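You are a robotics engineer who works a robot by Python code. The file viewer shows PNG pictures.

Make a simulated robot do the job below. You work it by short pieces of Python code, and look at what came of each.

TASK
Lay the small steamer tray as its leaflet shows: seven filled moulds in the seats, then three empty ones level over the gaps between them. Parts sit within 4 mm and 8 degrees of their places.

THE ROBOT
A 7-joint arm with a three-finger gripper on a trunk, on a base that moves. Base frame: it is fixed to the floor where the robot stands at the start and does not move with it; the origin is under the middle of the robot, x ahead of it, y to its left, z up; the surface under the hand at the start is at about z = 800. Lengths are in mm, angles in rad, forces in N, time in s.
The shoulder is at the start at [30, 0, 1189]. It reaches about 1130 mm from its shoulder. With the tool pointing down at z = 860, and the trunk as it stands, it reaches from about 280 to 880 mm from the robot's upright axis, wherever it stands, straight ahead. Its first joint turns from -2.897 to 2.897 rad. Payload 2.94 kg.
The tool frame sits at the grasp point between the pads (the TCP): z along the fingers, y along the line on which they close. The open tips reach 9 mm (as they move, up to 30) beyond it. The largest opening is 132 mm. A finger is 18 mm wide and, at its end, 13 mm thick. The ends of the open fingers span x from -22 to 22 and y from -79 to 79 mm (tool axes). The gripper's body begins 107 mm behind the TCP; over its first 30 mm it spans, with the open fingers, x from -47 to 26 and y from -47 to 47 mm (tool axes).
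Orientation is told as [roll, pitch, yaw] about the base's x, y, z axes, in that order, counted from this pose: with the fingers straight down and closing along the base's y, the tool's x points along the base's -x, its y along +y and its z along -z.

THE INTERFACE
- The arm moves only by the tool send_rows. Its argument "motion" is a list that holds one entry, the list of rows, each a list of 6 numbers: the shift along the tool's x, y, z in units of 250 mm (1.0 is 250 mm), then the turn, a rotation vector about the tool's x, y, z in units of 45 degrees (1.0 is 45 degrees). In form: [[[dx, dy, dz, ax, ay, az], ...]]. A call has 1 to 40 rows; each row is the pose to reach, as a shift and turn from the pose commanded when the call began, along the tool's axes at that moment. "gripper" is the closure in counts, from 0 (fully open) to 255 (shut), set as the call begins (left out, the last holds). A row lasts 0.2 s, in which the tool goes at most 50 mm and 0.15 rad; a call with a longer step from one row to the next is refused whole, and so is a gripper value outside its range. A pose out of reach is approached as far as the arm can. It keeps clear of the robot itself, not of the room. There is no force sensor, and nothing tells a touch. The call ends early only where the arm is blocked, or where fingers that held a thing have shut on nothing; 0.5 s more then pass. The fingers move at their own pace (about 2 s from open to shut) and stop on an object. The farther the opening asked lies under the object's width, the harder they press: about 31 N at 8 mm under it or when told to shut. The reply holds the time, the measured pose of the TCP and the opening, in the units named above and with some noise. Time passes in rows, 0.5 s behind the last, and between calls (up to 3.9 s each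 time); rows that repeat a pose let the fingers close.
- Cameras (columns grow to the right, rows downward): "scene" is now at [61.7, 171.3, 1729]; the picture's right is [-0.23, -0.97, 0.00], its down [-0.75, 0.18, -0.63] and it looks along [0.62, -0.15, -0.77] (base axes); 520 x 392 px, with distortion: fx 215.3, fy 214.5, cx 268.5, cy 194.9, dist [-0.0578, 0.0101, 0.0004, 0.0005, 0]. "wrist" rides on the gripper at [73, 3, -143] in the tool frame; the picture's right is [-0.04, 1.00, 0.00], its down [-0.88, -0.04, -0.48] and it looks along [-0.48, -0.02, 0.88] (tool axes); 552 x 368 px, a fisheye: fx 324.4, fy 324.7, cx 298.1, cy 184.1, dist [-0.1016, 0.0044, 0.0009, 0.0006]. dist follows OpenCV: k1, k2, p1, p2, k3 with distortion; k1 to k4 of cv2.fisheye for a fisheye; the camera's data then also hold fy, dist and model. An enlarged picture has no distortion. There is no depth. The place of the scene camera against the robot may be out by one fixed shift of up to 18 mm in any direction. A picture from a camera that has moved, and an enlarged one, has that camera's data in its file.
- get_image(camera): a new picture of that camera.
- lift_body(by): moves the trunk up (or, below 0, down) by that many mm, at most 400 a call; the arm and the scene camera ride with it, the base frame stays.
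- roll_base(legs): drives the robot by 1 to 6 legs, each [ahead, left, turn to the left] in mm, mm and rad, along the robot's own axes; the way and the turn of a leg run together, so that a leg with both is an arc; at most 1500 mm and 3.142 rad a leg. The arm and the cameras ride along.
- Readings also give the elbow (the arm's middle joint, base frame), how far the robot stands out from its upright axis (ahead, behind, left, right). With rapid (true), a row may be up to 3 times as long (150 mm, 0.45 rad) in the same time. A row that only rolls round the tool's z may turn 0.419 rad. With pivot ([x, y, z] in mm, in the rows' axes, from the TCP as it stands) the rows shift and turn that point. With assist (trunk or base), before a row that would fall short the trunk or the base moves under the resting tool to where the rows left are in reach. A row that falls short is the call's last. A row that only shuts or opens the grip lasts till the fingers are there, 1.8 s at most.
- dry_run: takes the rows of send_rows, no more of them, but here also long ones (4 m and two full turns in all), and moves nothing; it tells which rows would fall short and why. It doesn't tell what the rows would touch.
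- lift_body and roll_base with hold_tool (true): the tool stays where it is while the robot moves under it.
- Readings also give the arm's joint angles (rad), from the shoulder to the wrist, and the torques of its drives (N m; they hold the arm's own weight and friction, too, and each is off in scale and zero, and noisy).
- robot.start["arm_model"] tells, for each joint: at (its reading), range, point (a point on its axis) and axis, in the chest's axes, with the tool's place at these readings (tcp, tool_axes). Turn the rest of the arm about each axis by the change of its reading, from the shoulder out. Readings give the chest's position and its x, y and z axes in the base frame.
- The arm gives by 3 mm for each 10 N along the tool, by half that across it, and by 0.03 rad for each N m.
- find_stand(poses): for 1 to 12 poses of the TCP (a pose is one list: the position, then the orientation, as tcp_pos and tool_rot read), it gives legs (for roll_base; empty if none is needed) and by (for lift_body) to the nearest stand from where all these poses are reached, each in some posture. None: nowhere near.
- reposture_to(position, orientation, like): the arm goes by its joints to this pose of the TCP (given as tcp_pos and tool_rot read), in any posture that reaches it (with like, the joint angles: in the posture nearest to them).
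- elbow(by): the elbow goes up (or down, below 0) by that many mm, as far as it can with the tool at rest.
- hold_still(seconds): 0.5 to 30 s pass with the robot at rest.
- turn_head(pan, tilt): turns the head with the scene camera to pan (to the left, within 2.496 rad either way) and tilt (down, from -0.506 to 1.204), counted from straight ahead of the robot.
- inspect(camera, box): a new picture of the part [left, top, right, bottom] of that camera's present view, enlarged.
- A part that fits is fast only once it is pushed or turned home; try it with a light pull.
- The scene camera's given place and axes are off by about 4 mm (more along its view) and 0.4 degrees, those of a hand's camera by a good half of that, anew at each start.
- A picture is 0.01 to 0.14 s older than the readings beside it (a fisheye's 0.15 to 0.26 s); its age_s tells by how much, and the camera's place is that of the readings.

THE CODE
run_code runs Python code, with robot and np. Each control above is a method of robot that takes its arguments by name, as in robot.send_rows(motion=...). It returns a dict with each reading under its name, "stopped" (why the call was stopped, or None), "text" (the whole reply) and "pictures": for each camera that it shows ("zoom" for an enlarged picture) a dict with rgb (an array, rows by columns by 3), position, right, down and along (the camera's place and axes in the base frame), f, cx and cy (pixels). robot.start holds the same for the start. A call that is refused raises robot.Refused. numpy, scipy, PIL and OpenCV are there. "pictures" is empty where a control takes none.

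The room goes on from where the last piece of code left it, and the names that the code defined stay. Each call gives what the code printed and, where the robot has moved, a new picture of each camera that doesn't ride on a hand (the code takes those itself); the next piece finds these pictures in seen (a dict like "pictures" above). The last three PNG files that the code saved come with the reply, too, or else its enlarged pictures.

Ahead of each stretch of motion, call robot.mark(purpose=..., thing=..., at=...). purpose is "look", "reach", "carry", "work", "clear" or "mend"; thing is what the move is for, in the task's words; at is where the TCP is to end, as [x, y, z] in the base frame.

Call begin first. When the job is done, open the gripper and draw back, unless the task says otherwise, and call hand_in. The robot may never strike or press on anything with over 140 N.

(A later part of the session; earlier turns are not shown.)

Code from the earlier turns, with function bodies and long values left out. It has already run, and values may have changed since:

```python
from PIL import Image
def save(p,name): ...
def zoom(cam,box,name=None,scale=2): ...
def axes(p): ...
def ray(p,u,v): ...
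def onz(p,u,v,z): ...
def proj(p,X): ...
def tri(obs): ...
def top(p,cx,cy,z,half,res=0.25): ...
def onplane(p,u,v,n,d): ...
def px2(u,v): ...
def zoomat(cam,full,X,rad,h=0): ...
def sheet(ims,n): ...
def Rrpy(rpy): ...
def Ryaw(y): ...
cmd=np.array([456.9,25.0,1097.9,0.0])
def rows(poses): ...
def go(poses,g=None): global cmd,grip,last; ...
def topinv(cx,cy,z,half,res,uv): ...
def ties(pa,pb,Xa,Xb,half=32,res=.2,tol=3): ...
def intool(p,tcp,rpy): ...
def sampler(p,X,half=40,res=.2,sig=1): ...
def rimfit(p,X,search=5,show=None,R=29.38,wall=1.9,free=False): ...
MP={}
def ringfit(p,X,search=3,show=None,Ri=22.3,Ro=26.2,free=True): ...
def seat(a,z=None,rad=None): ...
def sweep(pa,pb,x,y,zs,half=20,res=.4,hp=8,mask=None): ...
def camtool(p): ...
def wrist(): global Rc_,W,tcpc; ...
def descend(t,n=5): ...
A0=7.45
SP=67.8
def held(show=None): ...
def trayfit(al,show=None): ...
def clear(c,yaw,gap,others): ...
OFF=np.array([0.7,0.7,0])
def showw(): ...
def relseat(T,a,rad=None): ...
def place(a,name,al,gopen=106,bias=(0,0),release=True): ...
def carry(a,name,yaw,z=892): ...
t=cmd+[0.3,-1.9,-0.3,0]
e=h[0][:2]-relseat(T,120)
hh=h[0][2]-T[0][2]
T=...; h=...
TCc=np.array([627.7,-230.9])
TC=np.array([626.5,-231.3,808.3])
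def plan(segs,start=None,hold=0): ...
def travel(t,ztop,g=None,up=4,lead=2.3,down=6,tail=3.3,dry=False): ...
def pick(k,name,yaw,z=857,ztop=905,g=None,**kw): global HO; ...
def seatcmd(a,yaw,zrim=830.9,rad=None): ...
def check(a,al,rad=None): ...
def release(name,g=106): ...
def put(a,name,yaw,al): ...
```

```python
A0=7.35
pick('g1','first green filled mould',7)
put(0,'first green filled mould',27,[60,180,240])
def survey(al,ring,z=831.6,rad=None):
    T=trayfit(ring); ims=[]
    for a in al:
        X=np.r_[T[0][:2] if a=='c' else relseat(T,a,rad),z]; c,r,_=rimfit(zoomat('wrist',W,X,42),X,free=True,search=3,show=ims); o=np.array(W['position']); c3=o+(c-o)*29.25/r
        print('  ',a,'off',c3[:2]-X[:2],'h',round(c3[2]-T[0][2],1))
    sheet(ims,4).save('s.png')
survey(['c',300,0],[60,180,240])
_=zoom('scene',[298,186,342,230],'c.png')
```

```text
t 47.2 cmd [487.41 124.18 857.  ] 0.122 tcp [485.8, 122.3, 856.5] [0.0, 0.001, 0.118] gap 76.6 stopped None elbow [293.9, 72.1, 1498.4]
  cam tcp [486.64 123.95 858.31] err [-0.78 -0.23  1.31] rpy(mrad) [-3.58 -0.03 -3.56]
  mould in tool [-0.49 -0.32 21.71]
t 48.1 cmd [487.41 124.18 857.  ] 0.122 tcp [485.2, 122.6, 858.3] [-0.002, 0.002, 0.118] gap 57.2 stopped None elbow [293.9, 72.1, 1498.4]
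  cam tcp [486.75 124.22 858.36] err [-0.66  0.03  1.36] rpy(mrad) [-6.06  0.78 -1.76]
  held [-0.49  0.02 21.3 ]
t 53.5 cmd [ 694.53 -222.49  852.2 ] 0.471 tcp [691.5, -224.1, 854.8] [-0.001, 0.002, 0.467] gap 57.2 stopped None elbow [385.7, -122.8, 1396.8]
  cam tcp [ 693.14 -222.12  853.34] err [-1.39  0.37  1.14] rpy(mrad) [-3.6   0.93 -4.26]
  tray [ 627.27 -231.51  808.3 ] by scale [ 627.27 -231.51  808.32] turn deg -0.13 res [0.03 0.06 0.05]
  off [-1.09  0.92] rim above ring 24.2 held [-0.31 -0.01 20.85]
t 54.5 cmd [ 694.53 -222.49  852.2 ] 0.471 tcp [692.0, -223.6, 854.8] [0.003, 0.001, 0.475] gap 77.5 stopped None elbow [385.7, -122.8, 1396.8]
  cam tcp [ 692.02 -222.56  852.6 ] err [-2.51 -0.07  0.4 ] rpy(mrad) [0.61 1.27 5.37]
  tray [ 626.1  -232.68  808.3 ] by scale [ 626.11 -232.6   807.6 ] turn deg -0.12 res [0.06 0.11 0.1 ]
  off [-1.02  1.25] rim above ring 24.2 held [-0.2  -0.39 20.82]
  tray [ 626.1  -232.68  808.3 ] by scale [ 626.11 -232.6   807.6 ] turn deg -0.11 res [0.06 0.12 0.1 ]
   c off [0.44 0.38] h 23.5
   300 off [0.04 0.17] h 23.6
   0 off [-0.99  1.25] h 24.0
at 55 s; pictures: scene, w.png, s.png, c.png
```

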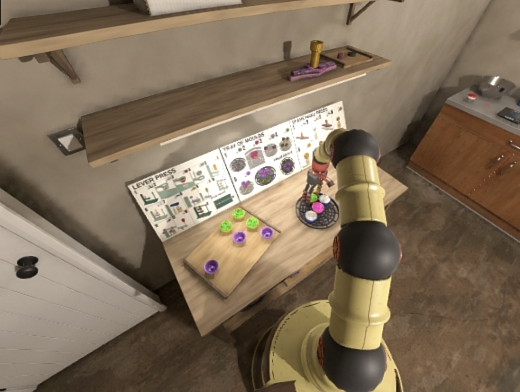

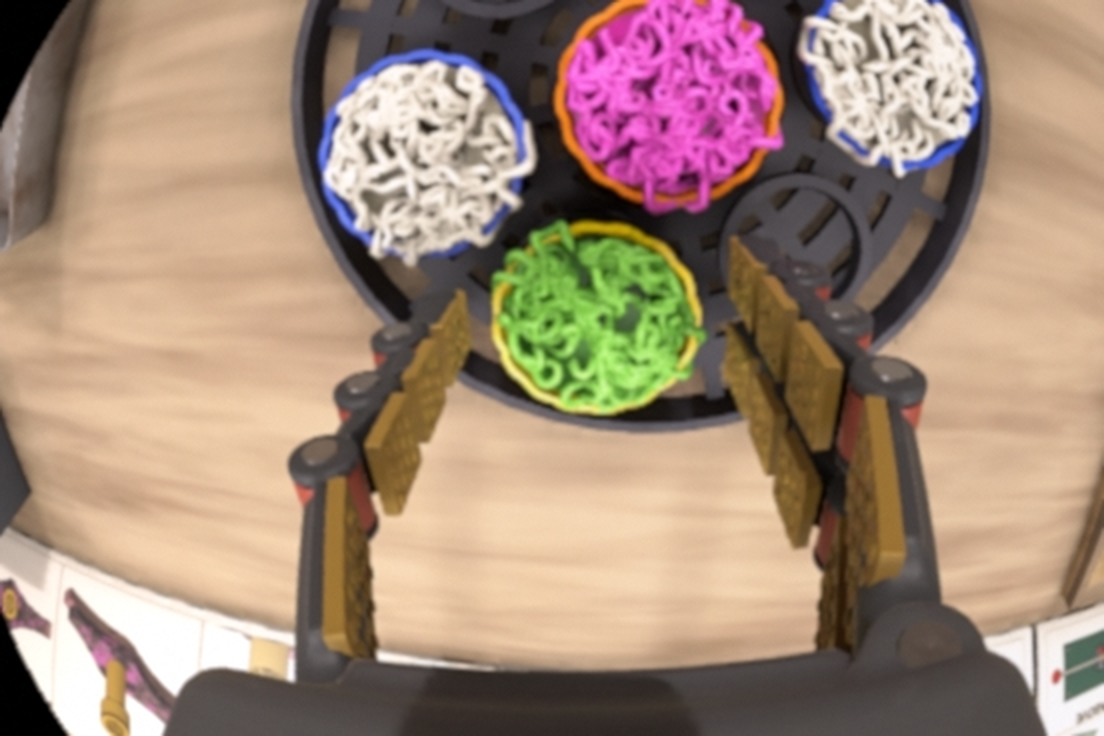

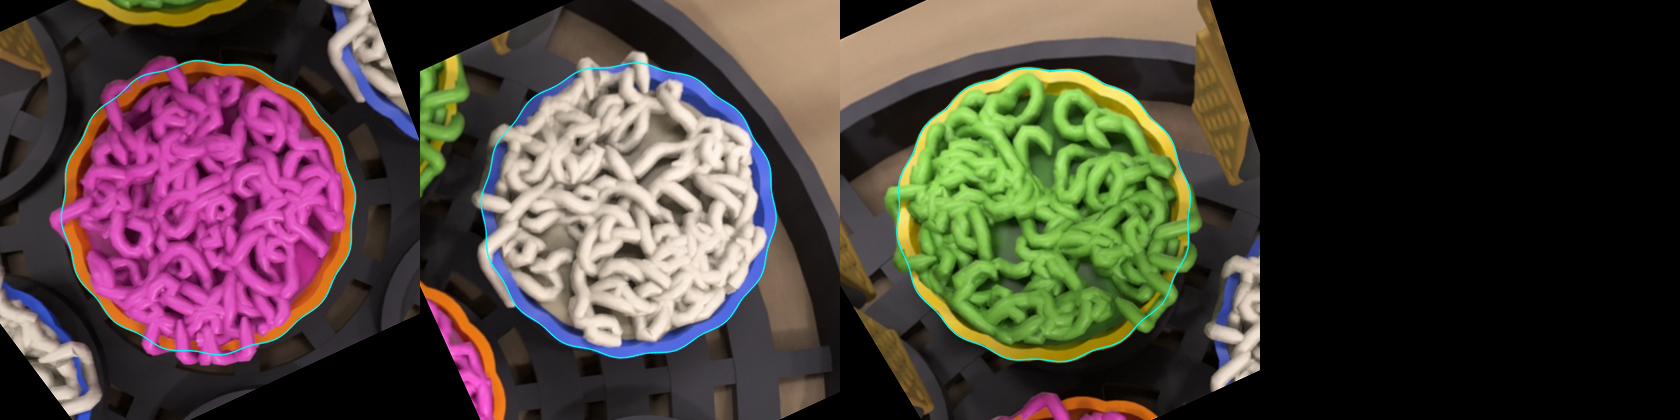

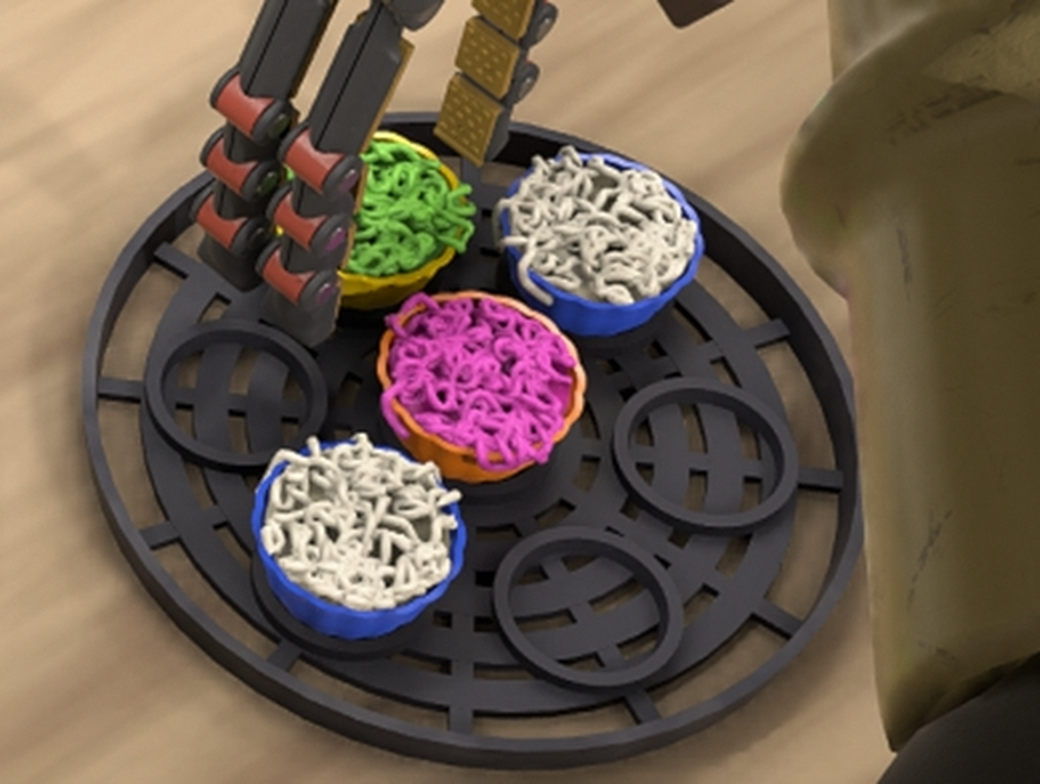

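```python
A0=7.3
pick('g2','second green filled mould',1)
yaw=-52.7; out=np.array([np.cos(np.radians(yaw+90)),np.sin(np.radians(yaw+90))])
t=seatcmd(60,yaw); t[:2]+=0.8*out+[0.4,-0.4]; tS=t.copy()
robot.mark(purpose='carry',thing='second green filled mould to its seat',at=t[:3].tolist())
t[2]+=14; travel(t,912,down=8,tail=5.5); e,hh=check(60,[180,240])
survey(['c',120,300],[180,240])
p=zoomat('wrist',W,tcpc+Rc_@[0,-30,28],45); Image.fromarray(p['rgb']).resize((1104,1104),Image.LANCZOS).save('b.png')
```

```text
t 59.2 cmd [612.45 110.5  857.  ] 0.017 tcp [610.0, 109.5, 858.5] [0.001, -0.002, 0.017] gap 77.5 stopped None elbow [351.8, 62.2, 1458.7]
  cam tcp [610.75 109.78 859.76] err [-1.7  -0.72  2.76] rpy(mrad) [-0.29 -0.82 -1.13]
  mould in tool [-1.58  0.58 23.16]
t 60.1 cmd [612.45 110.5  857.  ] 0.017 tcp [609.8, 110.3, 857.9] [0.001, 0.001, 0.016] gap 58.2 stopped None elbow [351.8, 62.2, 1458.7]
  cam tcp [611.6  110.08 858.08] err [-0.85 -0.43  1.08] rpy(mrad) [-0.92  1.61  1.46]
  held [-0.41  0.   20.56]
t 64.8 cmd [ 654.61 -167.97  865.46] -0.92 tcp [652.6, -169.7, 867.7] [-0.004, -0.004, -0.919] gap 58.2 stopped None elbow [365.2, -89.9, 1432.8]
  cam tcp [ 653.95 -170.99  867.77] err [-0.66 -3.02  2.31] rpy(mrad) [-4.1  -2.08  1.02]
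  tray [ 627.09 -234.36  808.3 ] by scale [ 626.96 -233.34  809.95] turn deg -0.39 res [0. 0.]
  off [ 0.54 -0.44] rim above ring 37.4 held [-0.38 -0.07 20.45]
  tray [ 627.07 -234.35  808.3 ] by scale [ 626.94 -233.35  809.92] turn deg -0.38 res [0. 0.]
   c off [0.3  1.17] h 23.6
   120 off [-0.22  0.2 ] h 23.6
   300 off [0.28 1.26] h 24.0
at 65 s; pictures: scene, w.png, s.png, b.png
```

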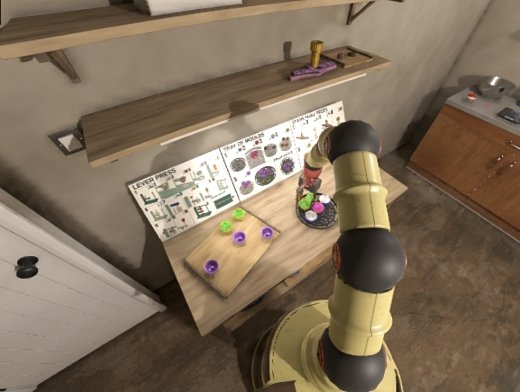

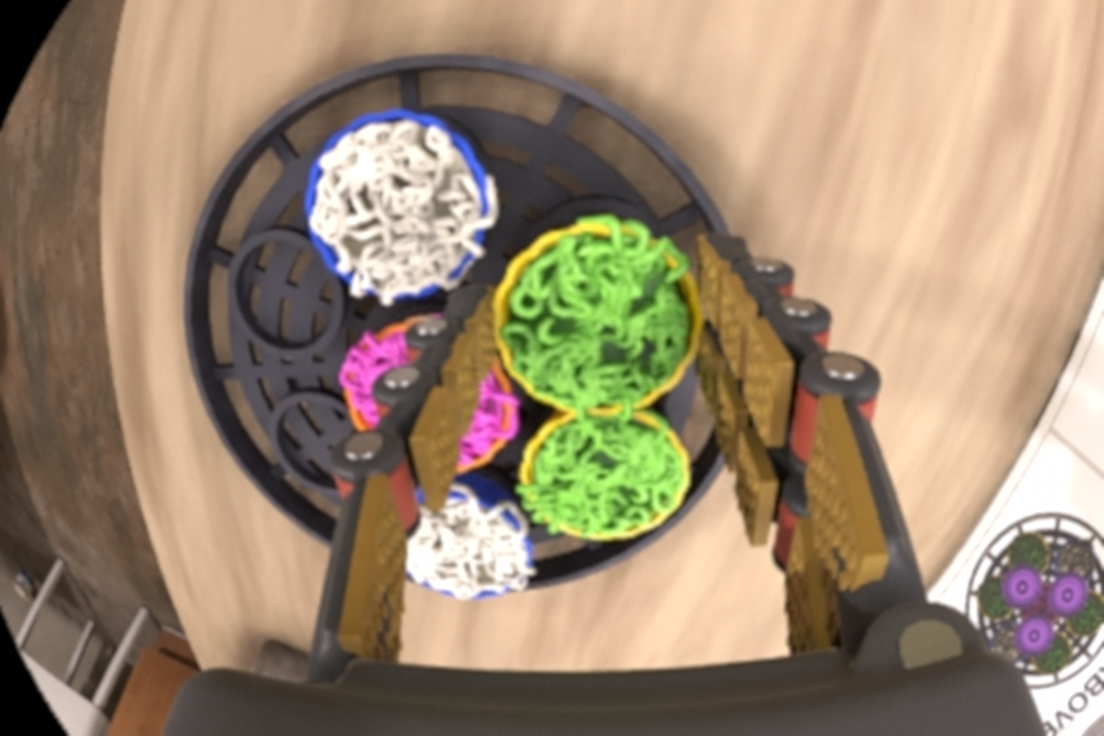

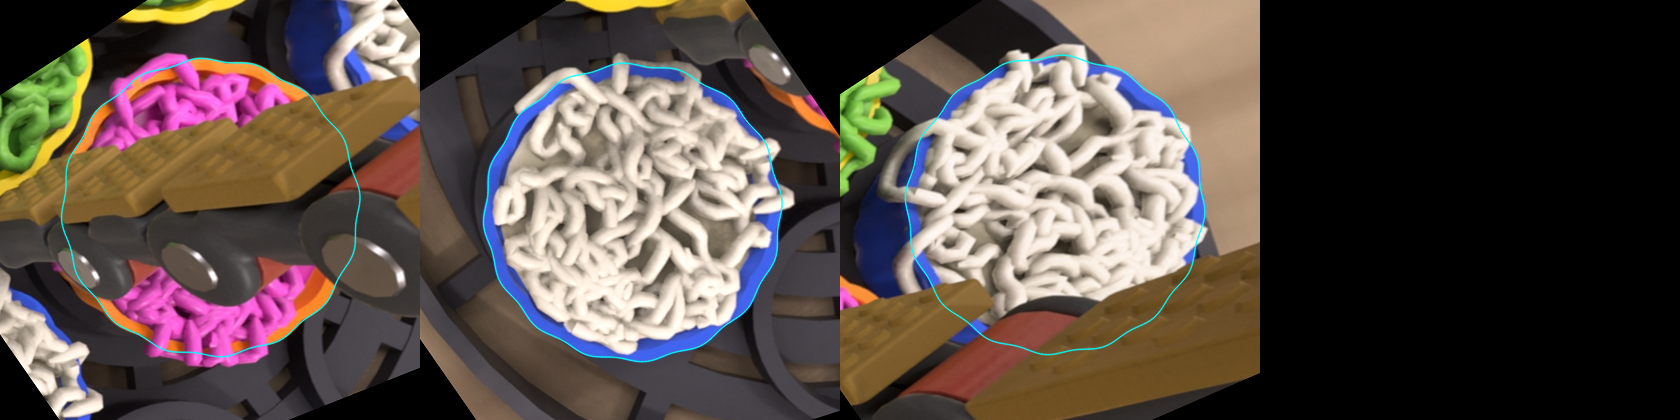

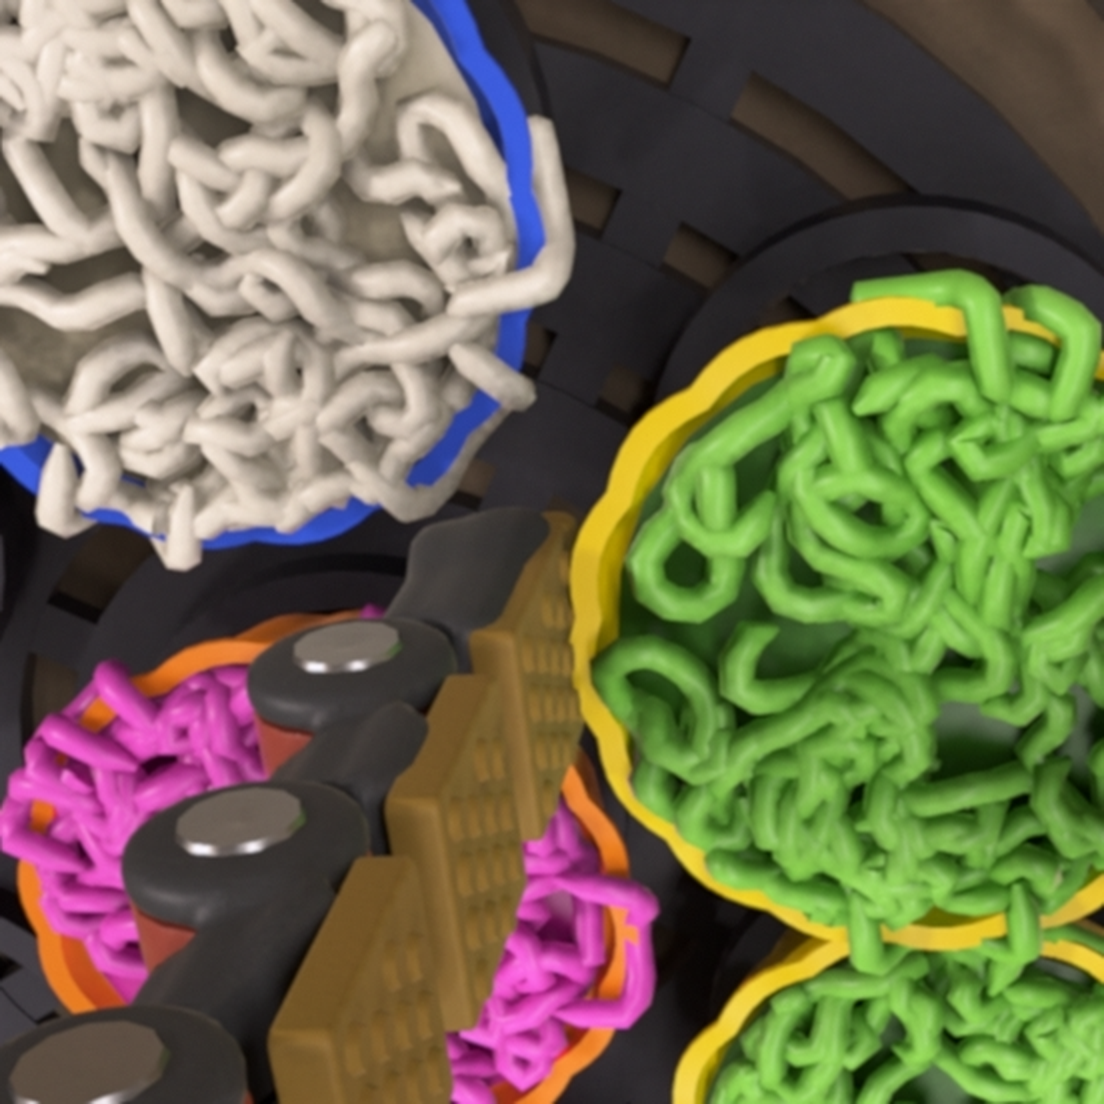

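```python
def lower(t,n=4):
    d=np.array(t,float)-cmd
    return go(plan([([d[0],d[1],0,d[3]],0,1.5),([0,0,d[2],0],0,n,'mj')]))
def gapcheck(na,nb):
    cs=[]
    for a in(na,nb):
        X=np.r_[(TC if a=='c' else seat(a))[:2],832]; c,r,_=rimfit(zoomat('wrist',W,X,42),X,free=True,search=4); o=np.array(W['position']); cs.append(Rc_.T@(o+(c-o)*29.25/r-tcpc))
    print('  neighbours in tool',cs[0],cs[1],'mid',(cs[0]+cs[1])/2); return (cs[0]+cs[1])/2
gapcheck('c',120)
t=tS+[0.2,1.0,-0.1,0]; robot.mark(purpose='carry',thing='second green filled mould to its seat',at=t[:3].tolist())
lower(t); e,hh=check(60,[180,240]); gapcheck('c',120)
p=zoomat('wrist',W,tcpc+Rc_@[0,-30,28],45); Image.fromarray(p['rgb']).resize((1104,1104),Image.LANCZOS).save('b.png')
_=zoom('scene',[298,190,326,218],'c.png'); print(last['joint torques'] if 'joint torques' in last else last.keys())
```

```text
neighbours in tool [-32.27 -58.11  34.31] [ 34.97 -58.7   34.39] mid [  1.35 -58.4   34.35]
t 65.8 cmd [ 654.81 -166.97  851.36] -0.92 tcp [654.2, -168.8, 852.9] [-0.004, -0.004, -0.919] gap 58.2 stopped None elbow [373.0, -91.1, 1428.8]
  cam tcp [ 654.47 -169.93  852.51] err [-0.34 -2.96  1.15] rpy(mrad) [-4.6  -3.94  1.18]
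  tray [ 627.44 -231.74  808.3 ] by scale [ 627.57 -232.74  806.78] turn deg 0.03 res [0. 0.]
  off [ 0.9  -0.21] rim above ring 25.4 held [-0.36 -0.08 20.33]
  neighbours in tool [-33.13 -58.91  22.81] [ 34.   -59.34  22.74] mid [  0.44 -59.12  22.77]
[2.24, -36.29, -23.08, -9.9, 0.07, -0.18, -0.1]
at 66 s; pictures: scene, w.png, b.png, c.png
```

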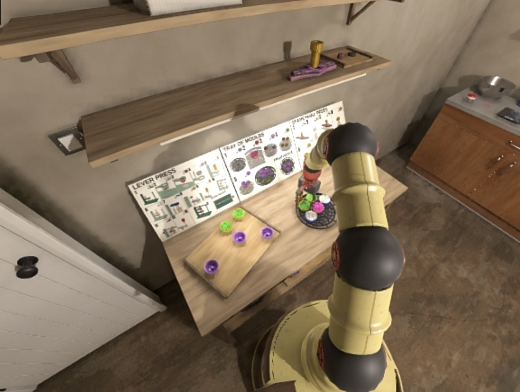

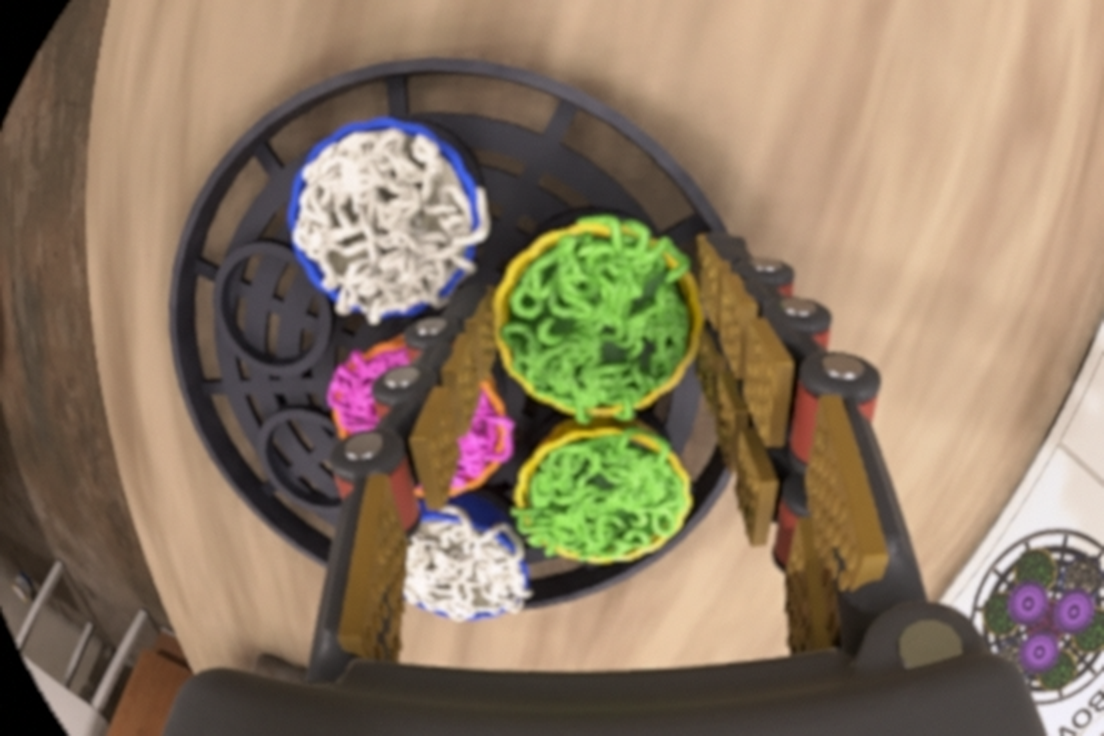

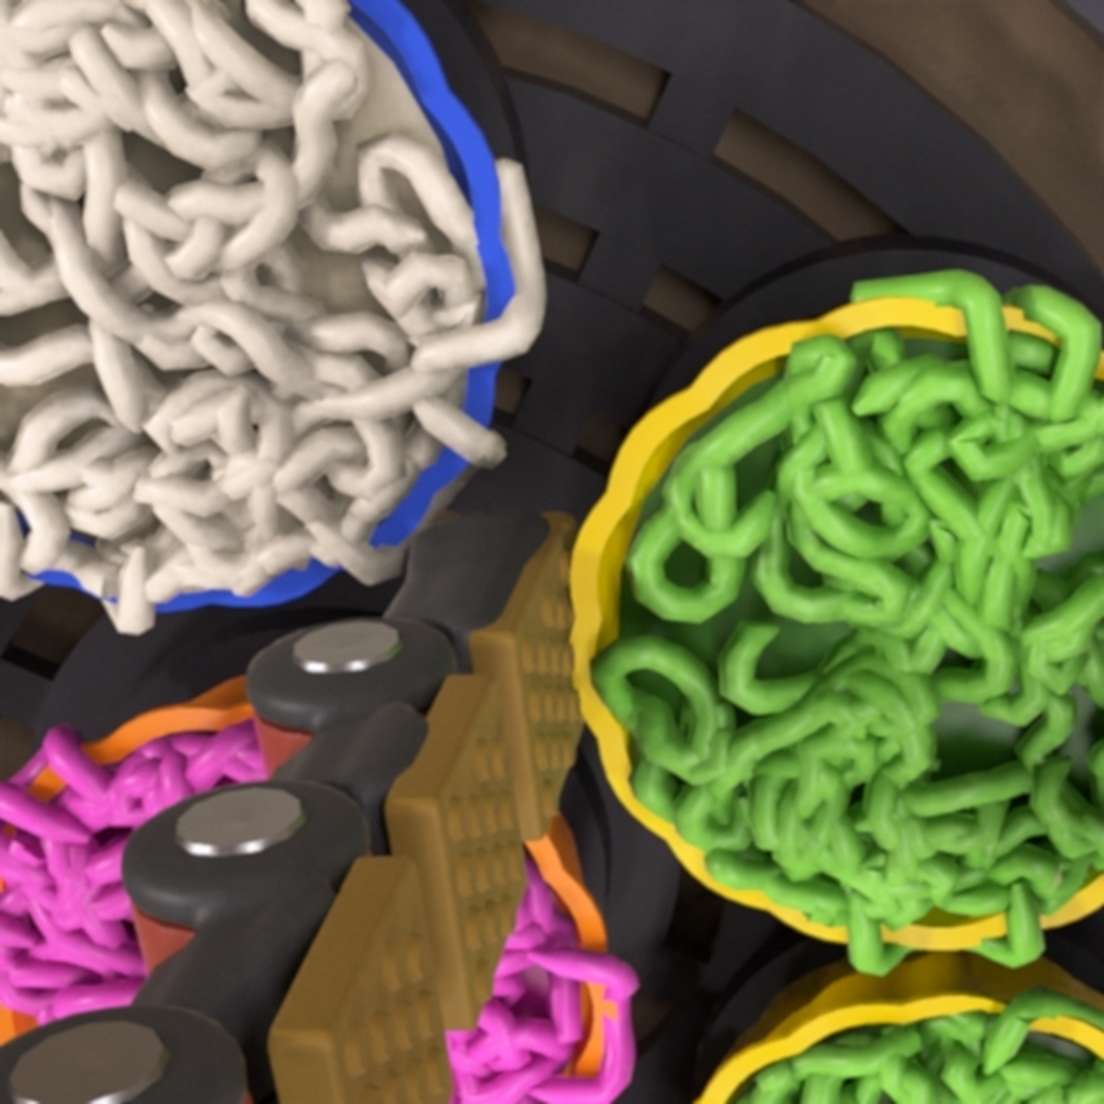

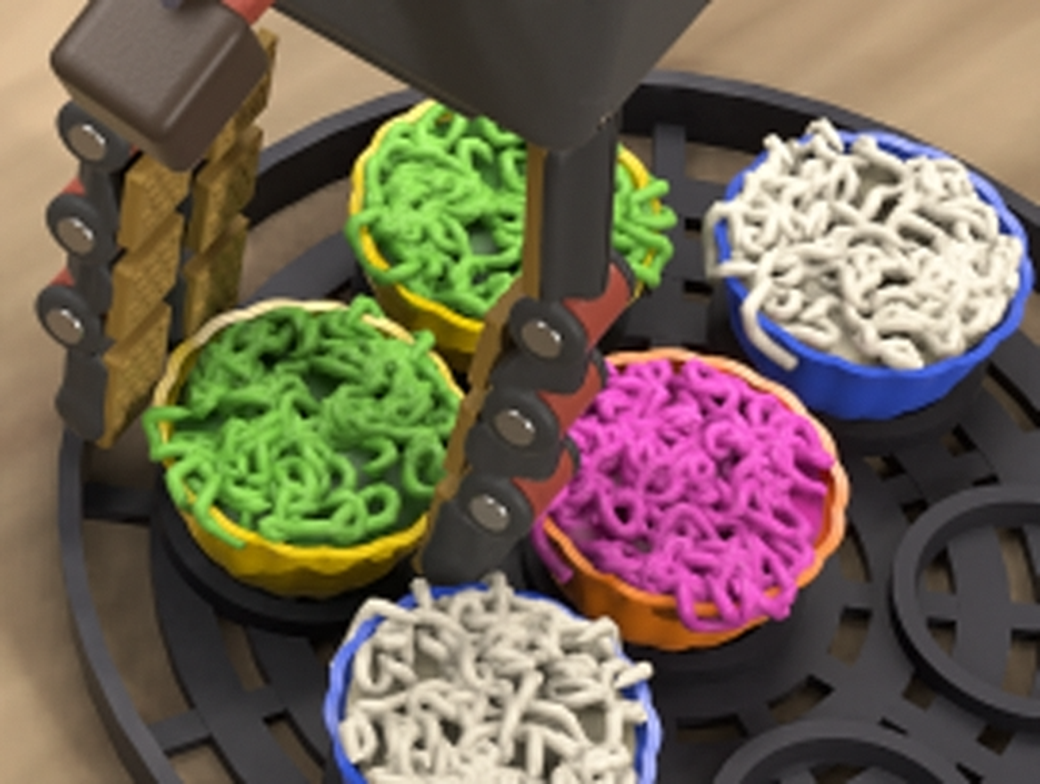

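```python
release('second green filled mould',134); check(60,[180,240]); gapcheck('c',120)
p=zoomat('wrist',W,tcpc+Rc_@[0,0,21],55); Image.fromarray(p['rgb']).resize((1104,1104),Image.LANCZOS).save('b.png')
```

```text
t 66.6 cmd [ 654.81 -166.97  851.36] -0.92 tcp [655.4, -167.3, 852.6] [-0.004, -0.002, -0.919] gap 63.4 stopped None elbow [370.8, -91.0, 1425.6]
  cam tcp [ 654.59 -169.05  853.09] err [-0.23 -2.08  1.74] rpy(mrad) [-4.29 -2.39  3.07]
  tray [ 627.65 -234.15  808.3 ] by scale [ 627.53 -233.22  809.67] turn deg -0.23 res [0. 0.]
  off [0.54 1.26] rim above ring 23.5 held [-0.27 -0.28 19.91]
  neighbours in tool [-33.53 -59.47  19.9 ] [ 33.68 -60.04  20.14] mid [  0.07 -59.76  20.02]
at 67 s; pictures: scene, w.png, b.png
```

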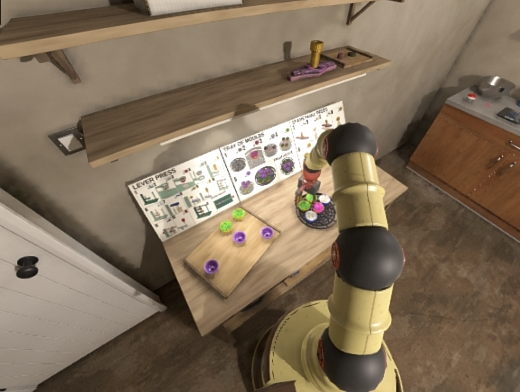

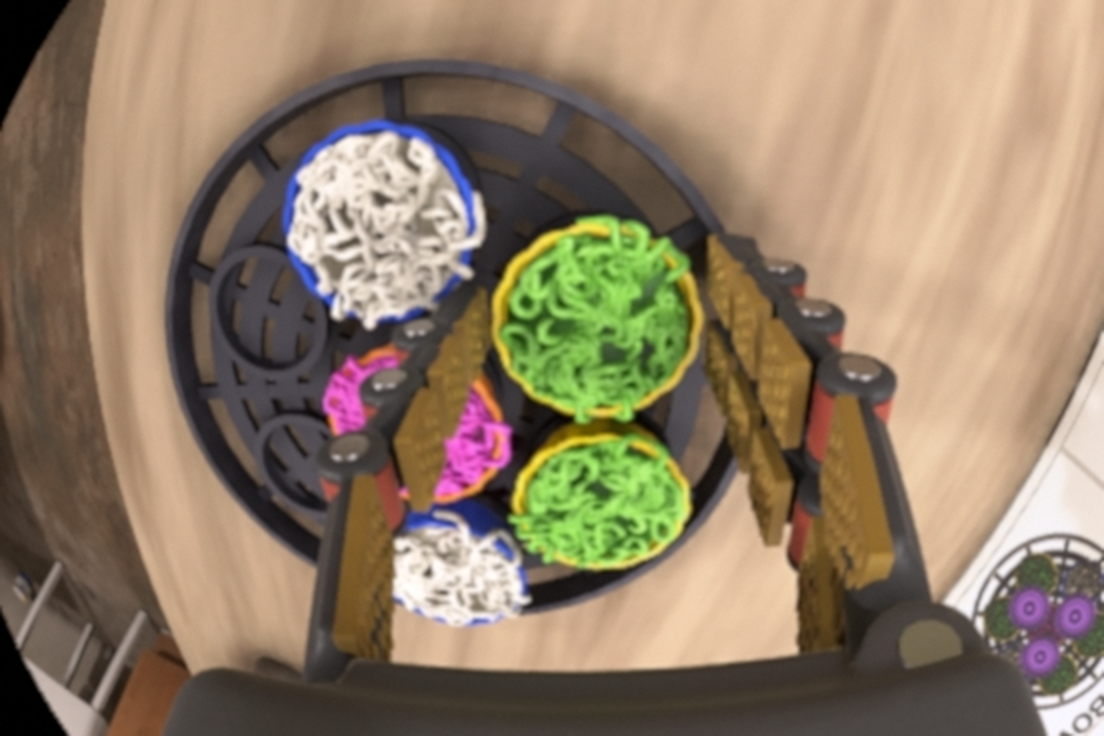

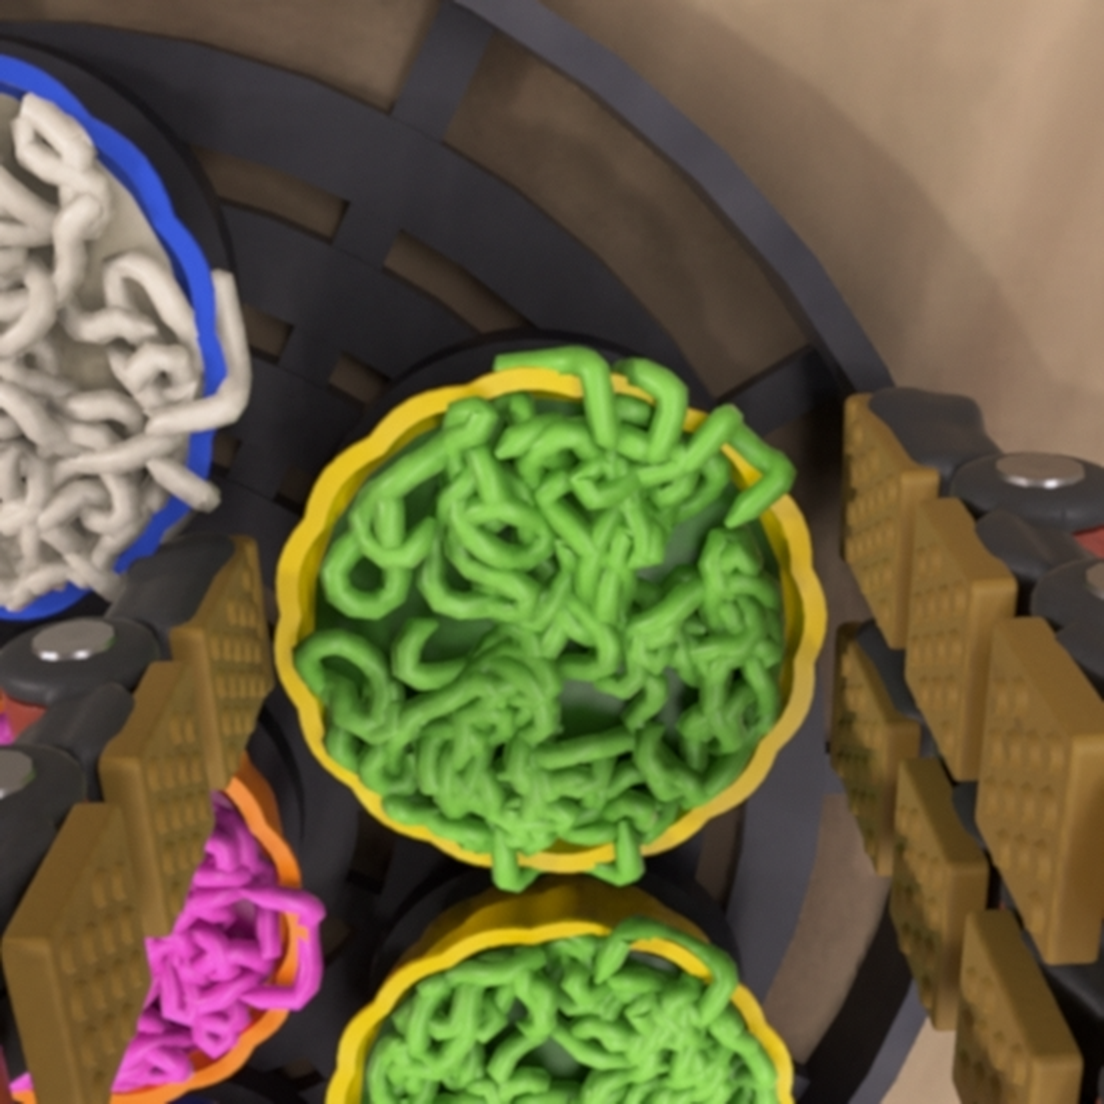

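```python
def liftout(name,h=30):
    robot.mark(purpose='clear',thing=name,at=(cmd[:3]+[0,0,h]).tolist()); go(plan([([0,0,h,0],0,3)]))
liftout('second green filled mould')
pick('g4','third green filled mould',0,g=106,up=3,lead=0)
put(240,'third green filled mould',46,[180]) if False else None
def trayfit(al,show=None):
    pts=[];nom=[]
    for a in al:
        X=TC if a=='c' else seat(a); c,r,uv=ringfit(zoomat('wrist',W,X,36),X,show=show,Ri=22.25,Ro=26.45,free=False,search=4); pts.append(c[:2]); nom.append((X-TC)[:2])
    z=np.array(pts)@[1,1j]; w=np.array(nom)@[1,1j]; A=np.c_[np.ones(len(w)),w]; q=np.linalg.lstsq(A,z,rcond=None)[0]
    o=np.array(W['position']); c=np.array([q[0].real,q[0].imag,TC[2]]); c3=o+(c-o)/abs(q[1])
    print('  tray',c3,'turn deg',round(np.degrees(np.angle(q[1])),2),'res',abs(A@q-z)); return c3,np.angle(q[1])
KN={'c':(0.4,0.5),120:(-0.3,-0.3),300:(0,0.2),0:(-1,1.25),60:(0.5,0.8)}
def mouldat(X,show=None):
    c,r,_=rimfit(zoomat('wrist',W,X,42),X,free=True,search=4,show=show); o=np.array(W['position']); return o+(c-o)*29.25/r
def traybymoulds(al,show=None):
    cs=np.array([mouldat(np.r_[(TC if a=='c' else seat(a))[:2],832],show) for a in al])
    z=cs[:,:2]@[1,1j]; w=np.array([((TC if a=='c' else seat(a))-TC)[:2]+KN.get(a,(0,0)) for a in al])@[1,1j]
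    an=np.angle(((z-z.mean())*np.conj(w-w.mean())).sum()); c=z.mean()-w.mean()*np.exp(1j*an)
    print('  tray',np.array([c.real,c.imag]),'turn',round(np.degrees(an),2),'res',abs(c+w*np.exp(1j*an)-z),'z',cs[:,2])
    return np.array([c.real,c.imag,np.median(cs[:,2])-23.6]),an
def check(a,al,rad=None):
    wrist(); h=held(); T=traybymoulds(al); e=h[0][:2]-relseat(T,a,rad); hh=h[0][2]-T[0][2]; print('  off',e,'rim above ring',round(hh,1),'held',h[1]); showw(); return e,hh
TCc=np.array([628.0,-231.3])
put(240,'third green filled mould',46,['c',300,0,60])
```

```text
t 67.6 cmd [ 654.81 -166.97  881.36] -0.92 tcp [652.7, -169.0, 883.2] [-0.004, -0.002, -0.919] gap 63.4 stopped None elbow [357.9, -87.7, 1445.8]
t 72.2 cmd [622.94 235.56 857.  ] 0.0 tcp [621.0, 233.7, 858.2] [-0.006, 0.005, -0.005] gap 76.8 stopped None elbow [356.6, 127.9, 1437.3]
  cam tcp [621.93 233.94 857.67] err [-1.01 -1.62  0.67] rpy(mrad) [-6.23  6.   -2.29]
  mould in tool [ 0.78  1.07 21.07]
t 73.6 cmd [622.94 235.56 857.  ] 0.0 tcp [621.3, 234.0, 858.5] [0.001, 0.003, -0.003] gap 57.4 stopped None elbow [353.3, 126.2, 1435.8]
  cam tcp [621.83 234.49 858.66] err [-1.11 -1.07  1.66] rpy(mrad) [-1.18  4.62 -1.9 ]
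  held [ 0.17 -0.12 20.88]
t 78.9 cmd [ 601.99 -293.76  851.78] 0.803 tcp [600.2, -295.9, 853.7] [0.001, 0.004, 0.8] gap 57.4 stopped None elbow [342.5, -162.1, 1429.2]
  cam tcp [ 600.32 -295.55  852.18] err [-1.67 -1.8   0.4 ] rpy(mrad) [-0.96  1.63  2.06]
  tray [ 626.12 -233.12] turn -0.59 res [0.24 0.2  0.48 0.25] z [831.44 832.87 832.36 831.87]
  off [ 1.01 -0.34] rim above ring 22.9 held [ 0.1  -0.1  20.72]
t 80.6 cmd [ 601.99 -293.76  851.78] 0.803 tcp [598.9, -294.9, 853.2] [0.001, 0.004, 0.8] gap 77.4 stopped None elbow [341.5, -165.9, 1429.8]
  cam tcp [ 600.1  -292.58  851.89] err [-1.89  1.18  0.11] rpy(mrad) [-0.14  2.77  0.45]
  tray [ 626.62 -231.16] turn -0.24 res [0.1  0.14 0.29 0.53] z [832.32 832.54 832.49 832.81]
  off [0.07 0.18] rim above ring 23.3 held [ 0.44 -0.7  19.71]
at 81 s; pictures: scene, w.png
```

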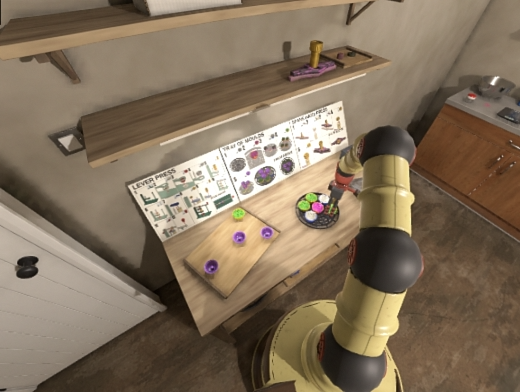

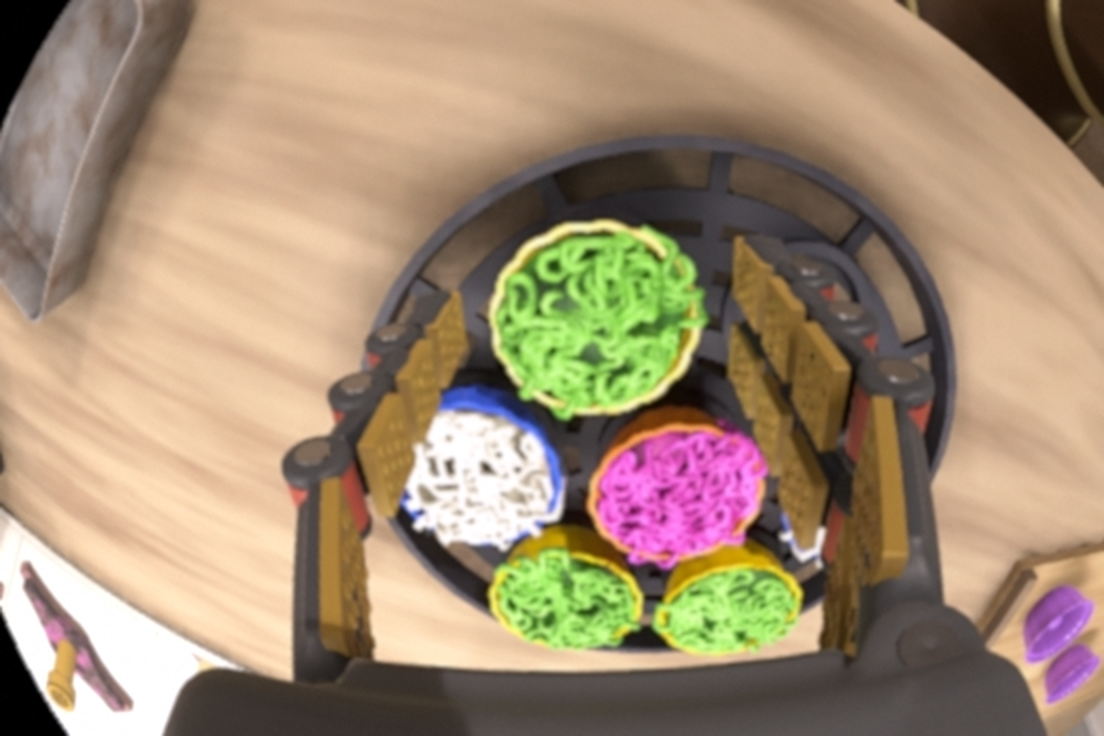

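```python
pick('g3','fourth green filled mould',57)
yaw=67.2; out=np.array([np.cos(np.radians(yaw+90)),np.sin(np.radians(yaw+90))])
t=seatcmd(180,yaw); t[:2]+=0.8*out; tS=t.copy()
robot.mark(purpose='carry',thing='fourth green filled mould to its seat',at=t[:3].tolist())
t[2]+=14; travel(t,912,down=8,tail=5.5); e,hh=check(180,['c',120,240,60]); mid=gapcheck('c',240)
```

```text
t 86.0 cmd [679.97 166.25 857.  ] 0.995 tcp [678.1, 165.6, 858.0] [0.004, 0.005, 0.997] gap 77.4 stopped None elbow [382.0, 89.8, 1419.5]
  cam tcp [678.43 166.34 857.44] err [-1.54  0.08  0.44] rpy(mrad) [2.72 0.69 2.81]
  mould in tool [-0.67 -1.06 20.84]
t 87.2 cmd [679.97 166.25 857.  ] 0.995 tcp [678.7, 164.6, 857.4] [0.004, 0.005, 0.997] gap 58.2 stopped None elbow [383.7, 89.7, 1416.1]
  cam tcp [678.32 165.72 856.92] err [-1.65 -0.53 -0.08] rpy(mrad) [1.22 3.74 2.07]
  held [-0.71  0.23 20.39]
t 92.5 cmd [ 559.78 -240.28  865.29] 1.173 tcp [557.2, -241.9, 865.5] [0.0, 0.003, 1.167] gap 58.2 stopped None elbow [322.3, -132.8, 1465.0]
  cam tcp [ 557.95 -239.37  865.6 ] err [-1.83  0.9   0.32] rpy(mrad) [-1.64  4.03 -4.62]
  tray [ 626.92 -232.16] turn -0.22 res [0.1  0.56 0.17 0.46] z [832.54 833.01 832.4  832.89]
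  off [-1.63  1.74] rim above ring 36.5 held [-0.65  0.22 20.03]
  neighbours in tool [-34.48 -60.77  33.  ] [ 33.84 -60.8   33.47] mid [ -0.32 -60.79  33.24]
at 93 s; pictures: scene, w.png
```

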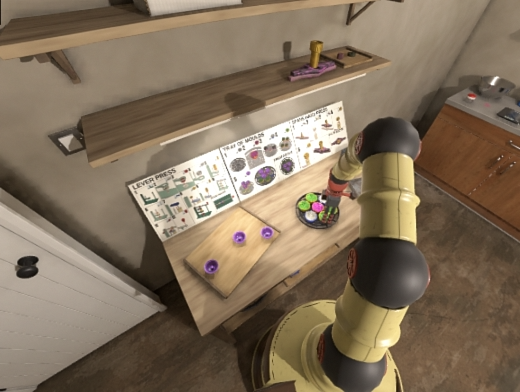

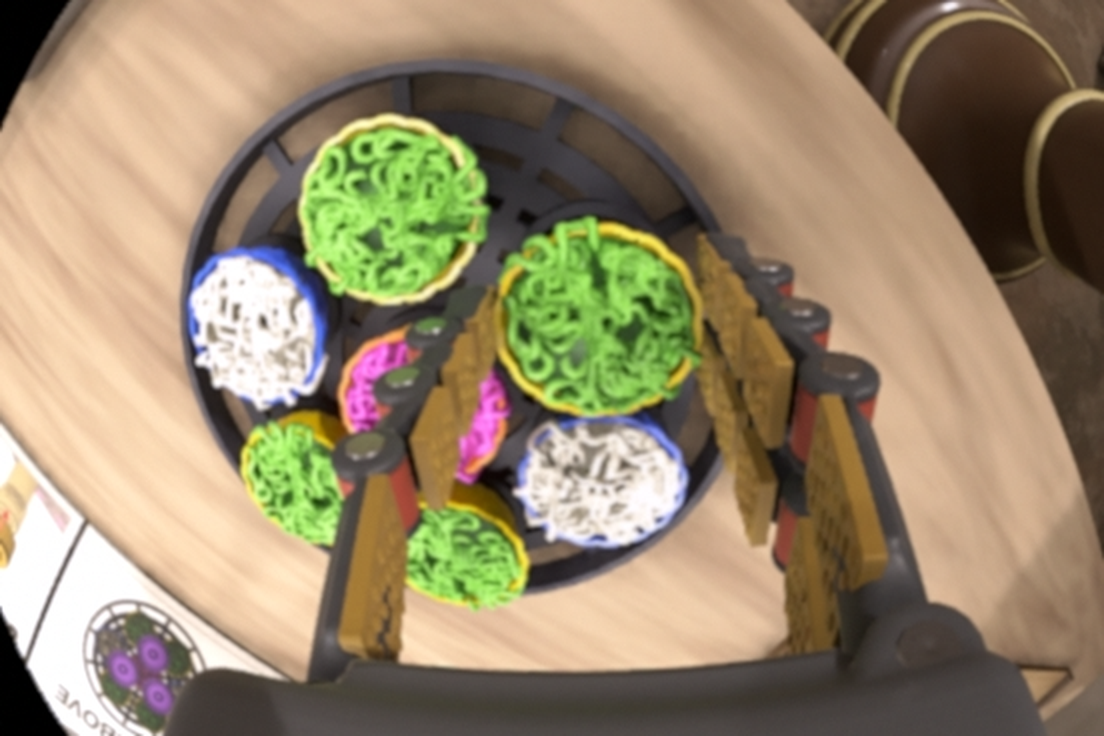

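```python
t=tS+[1.2,-0.9,0,0]; robot.mark(purpose='carry',thing='fourth green filled mould to its seat',at=t[:3].tolist())
lower(t); e,hh=check(180,['c',120,240,300]); gapcheck('c',240)
if np.hypot(*e)<1.9 and hh<26.5:
    release('fourth green filled mould',134); check(180,['c',120,240,300]); gapcheck('c',240)
p=zoomat('wrist',W,tcpc+Rc_@[0,0,21],55); Image.fromarray(p['rgb']).resize((1104,1104),Image.LANCZOS).save('b.png')
```

```text
t 93.5 cmd [ 560.98 -241.18  851.29] 1.173 tcp [559.9, -242.5, 853.9] [0.0, 0.003, 1.167] gap 58.2 stopped None elbow [325.6, -137.5, 1456.8]
  cam tcp [ 558.63 -240.03  852.12] err [-2.35  1.15  0.83] rpy(mrad) [-0.32  3.74 -3.68]
  tray [ 625.28 -232.17] turn 0.05 res [0.2  0.12 0.18 0.13] z [830.03 830.33 829.8  830.08]
  off [0.61 1.42] rim above ring 25.7 held [-0.63  0.23 19.97]
  neighbours in tool [-33.96 -58.62  21.97] [ 34.25 -58.66  22.44] mid [  0.14 -58.64  22.21]
t 94.5 cmd [ 560.98 -241.18  851.29] 1.173 tcp [558.8, -242.4, 852.3] [0.003, 0.003, 1.177] gap 62.8 stopped None elbow [327.8, -139.4, 1455.9]
  cam tcp [ 559.02 -240.99  851.47] err [-1.97  0.19  0.19] rpy(mrad) [1.43 2.98 4.15]
  tray [ 625.77 -232.76] turn 0.15 res [0.14 0.29 0.52 0.38] z [831.9  832.15 831.49 831.85]
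  off [0.4  1.14] rim above ring 23.6 held [-0.56  0.26 19.61]
  neighbours in tool [-34.02 -58.74  19.41] [ 34.82 -58.96  19.96] mid [  0.4  -58.85  19.68]
at 95 s; pictures: scene, w.png, b.png
```

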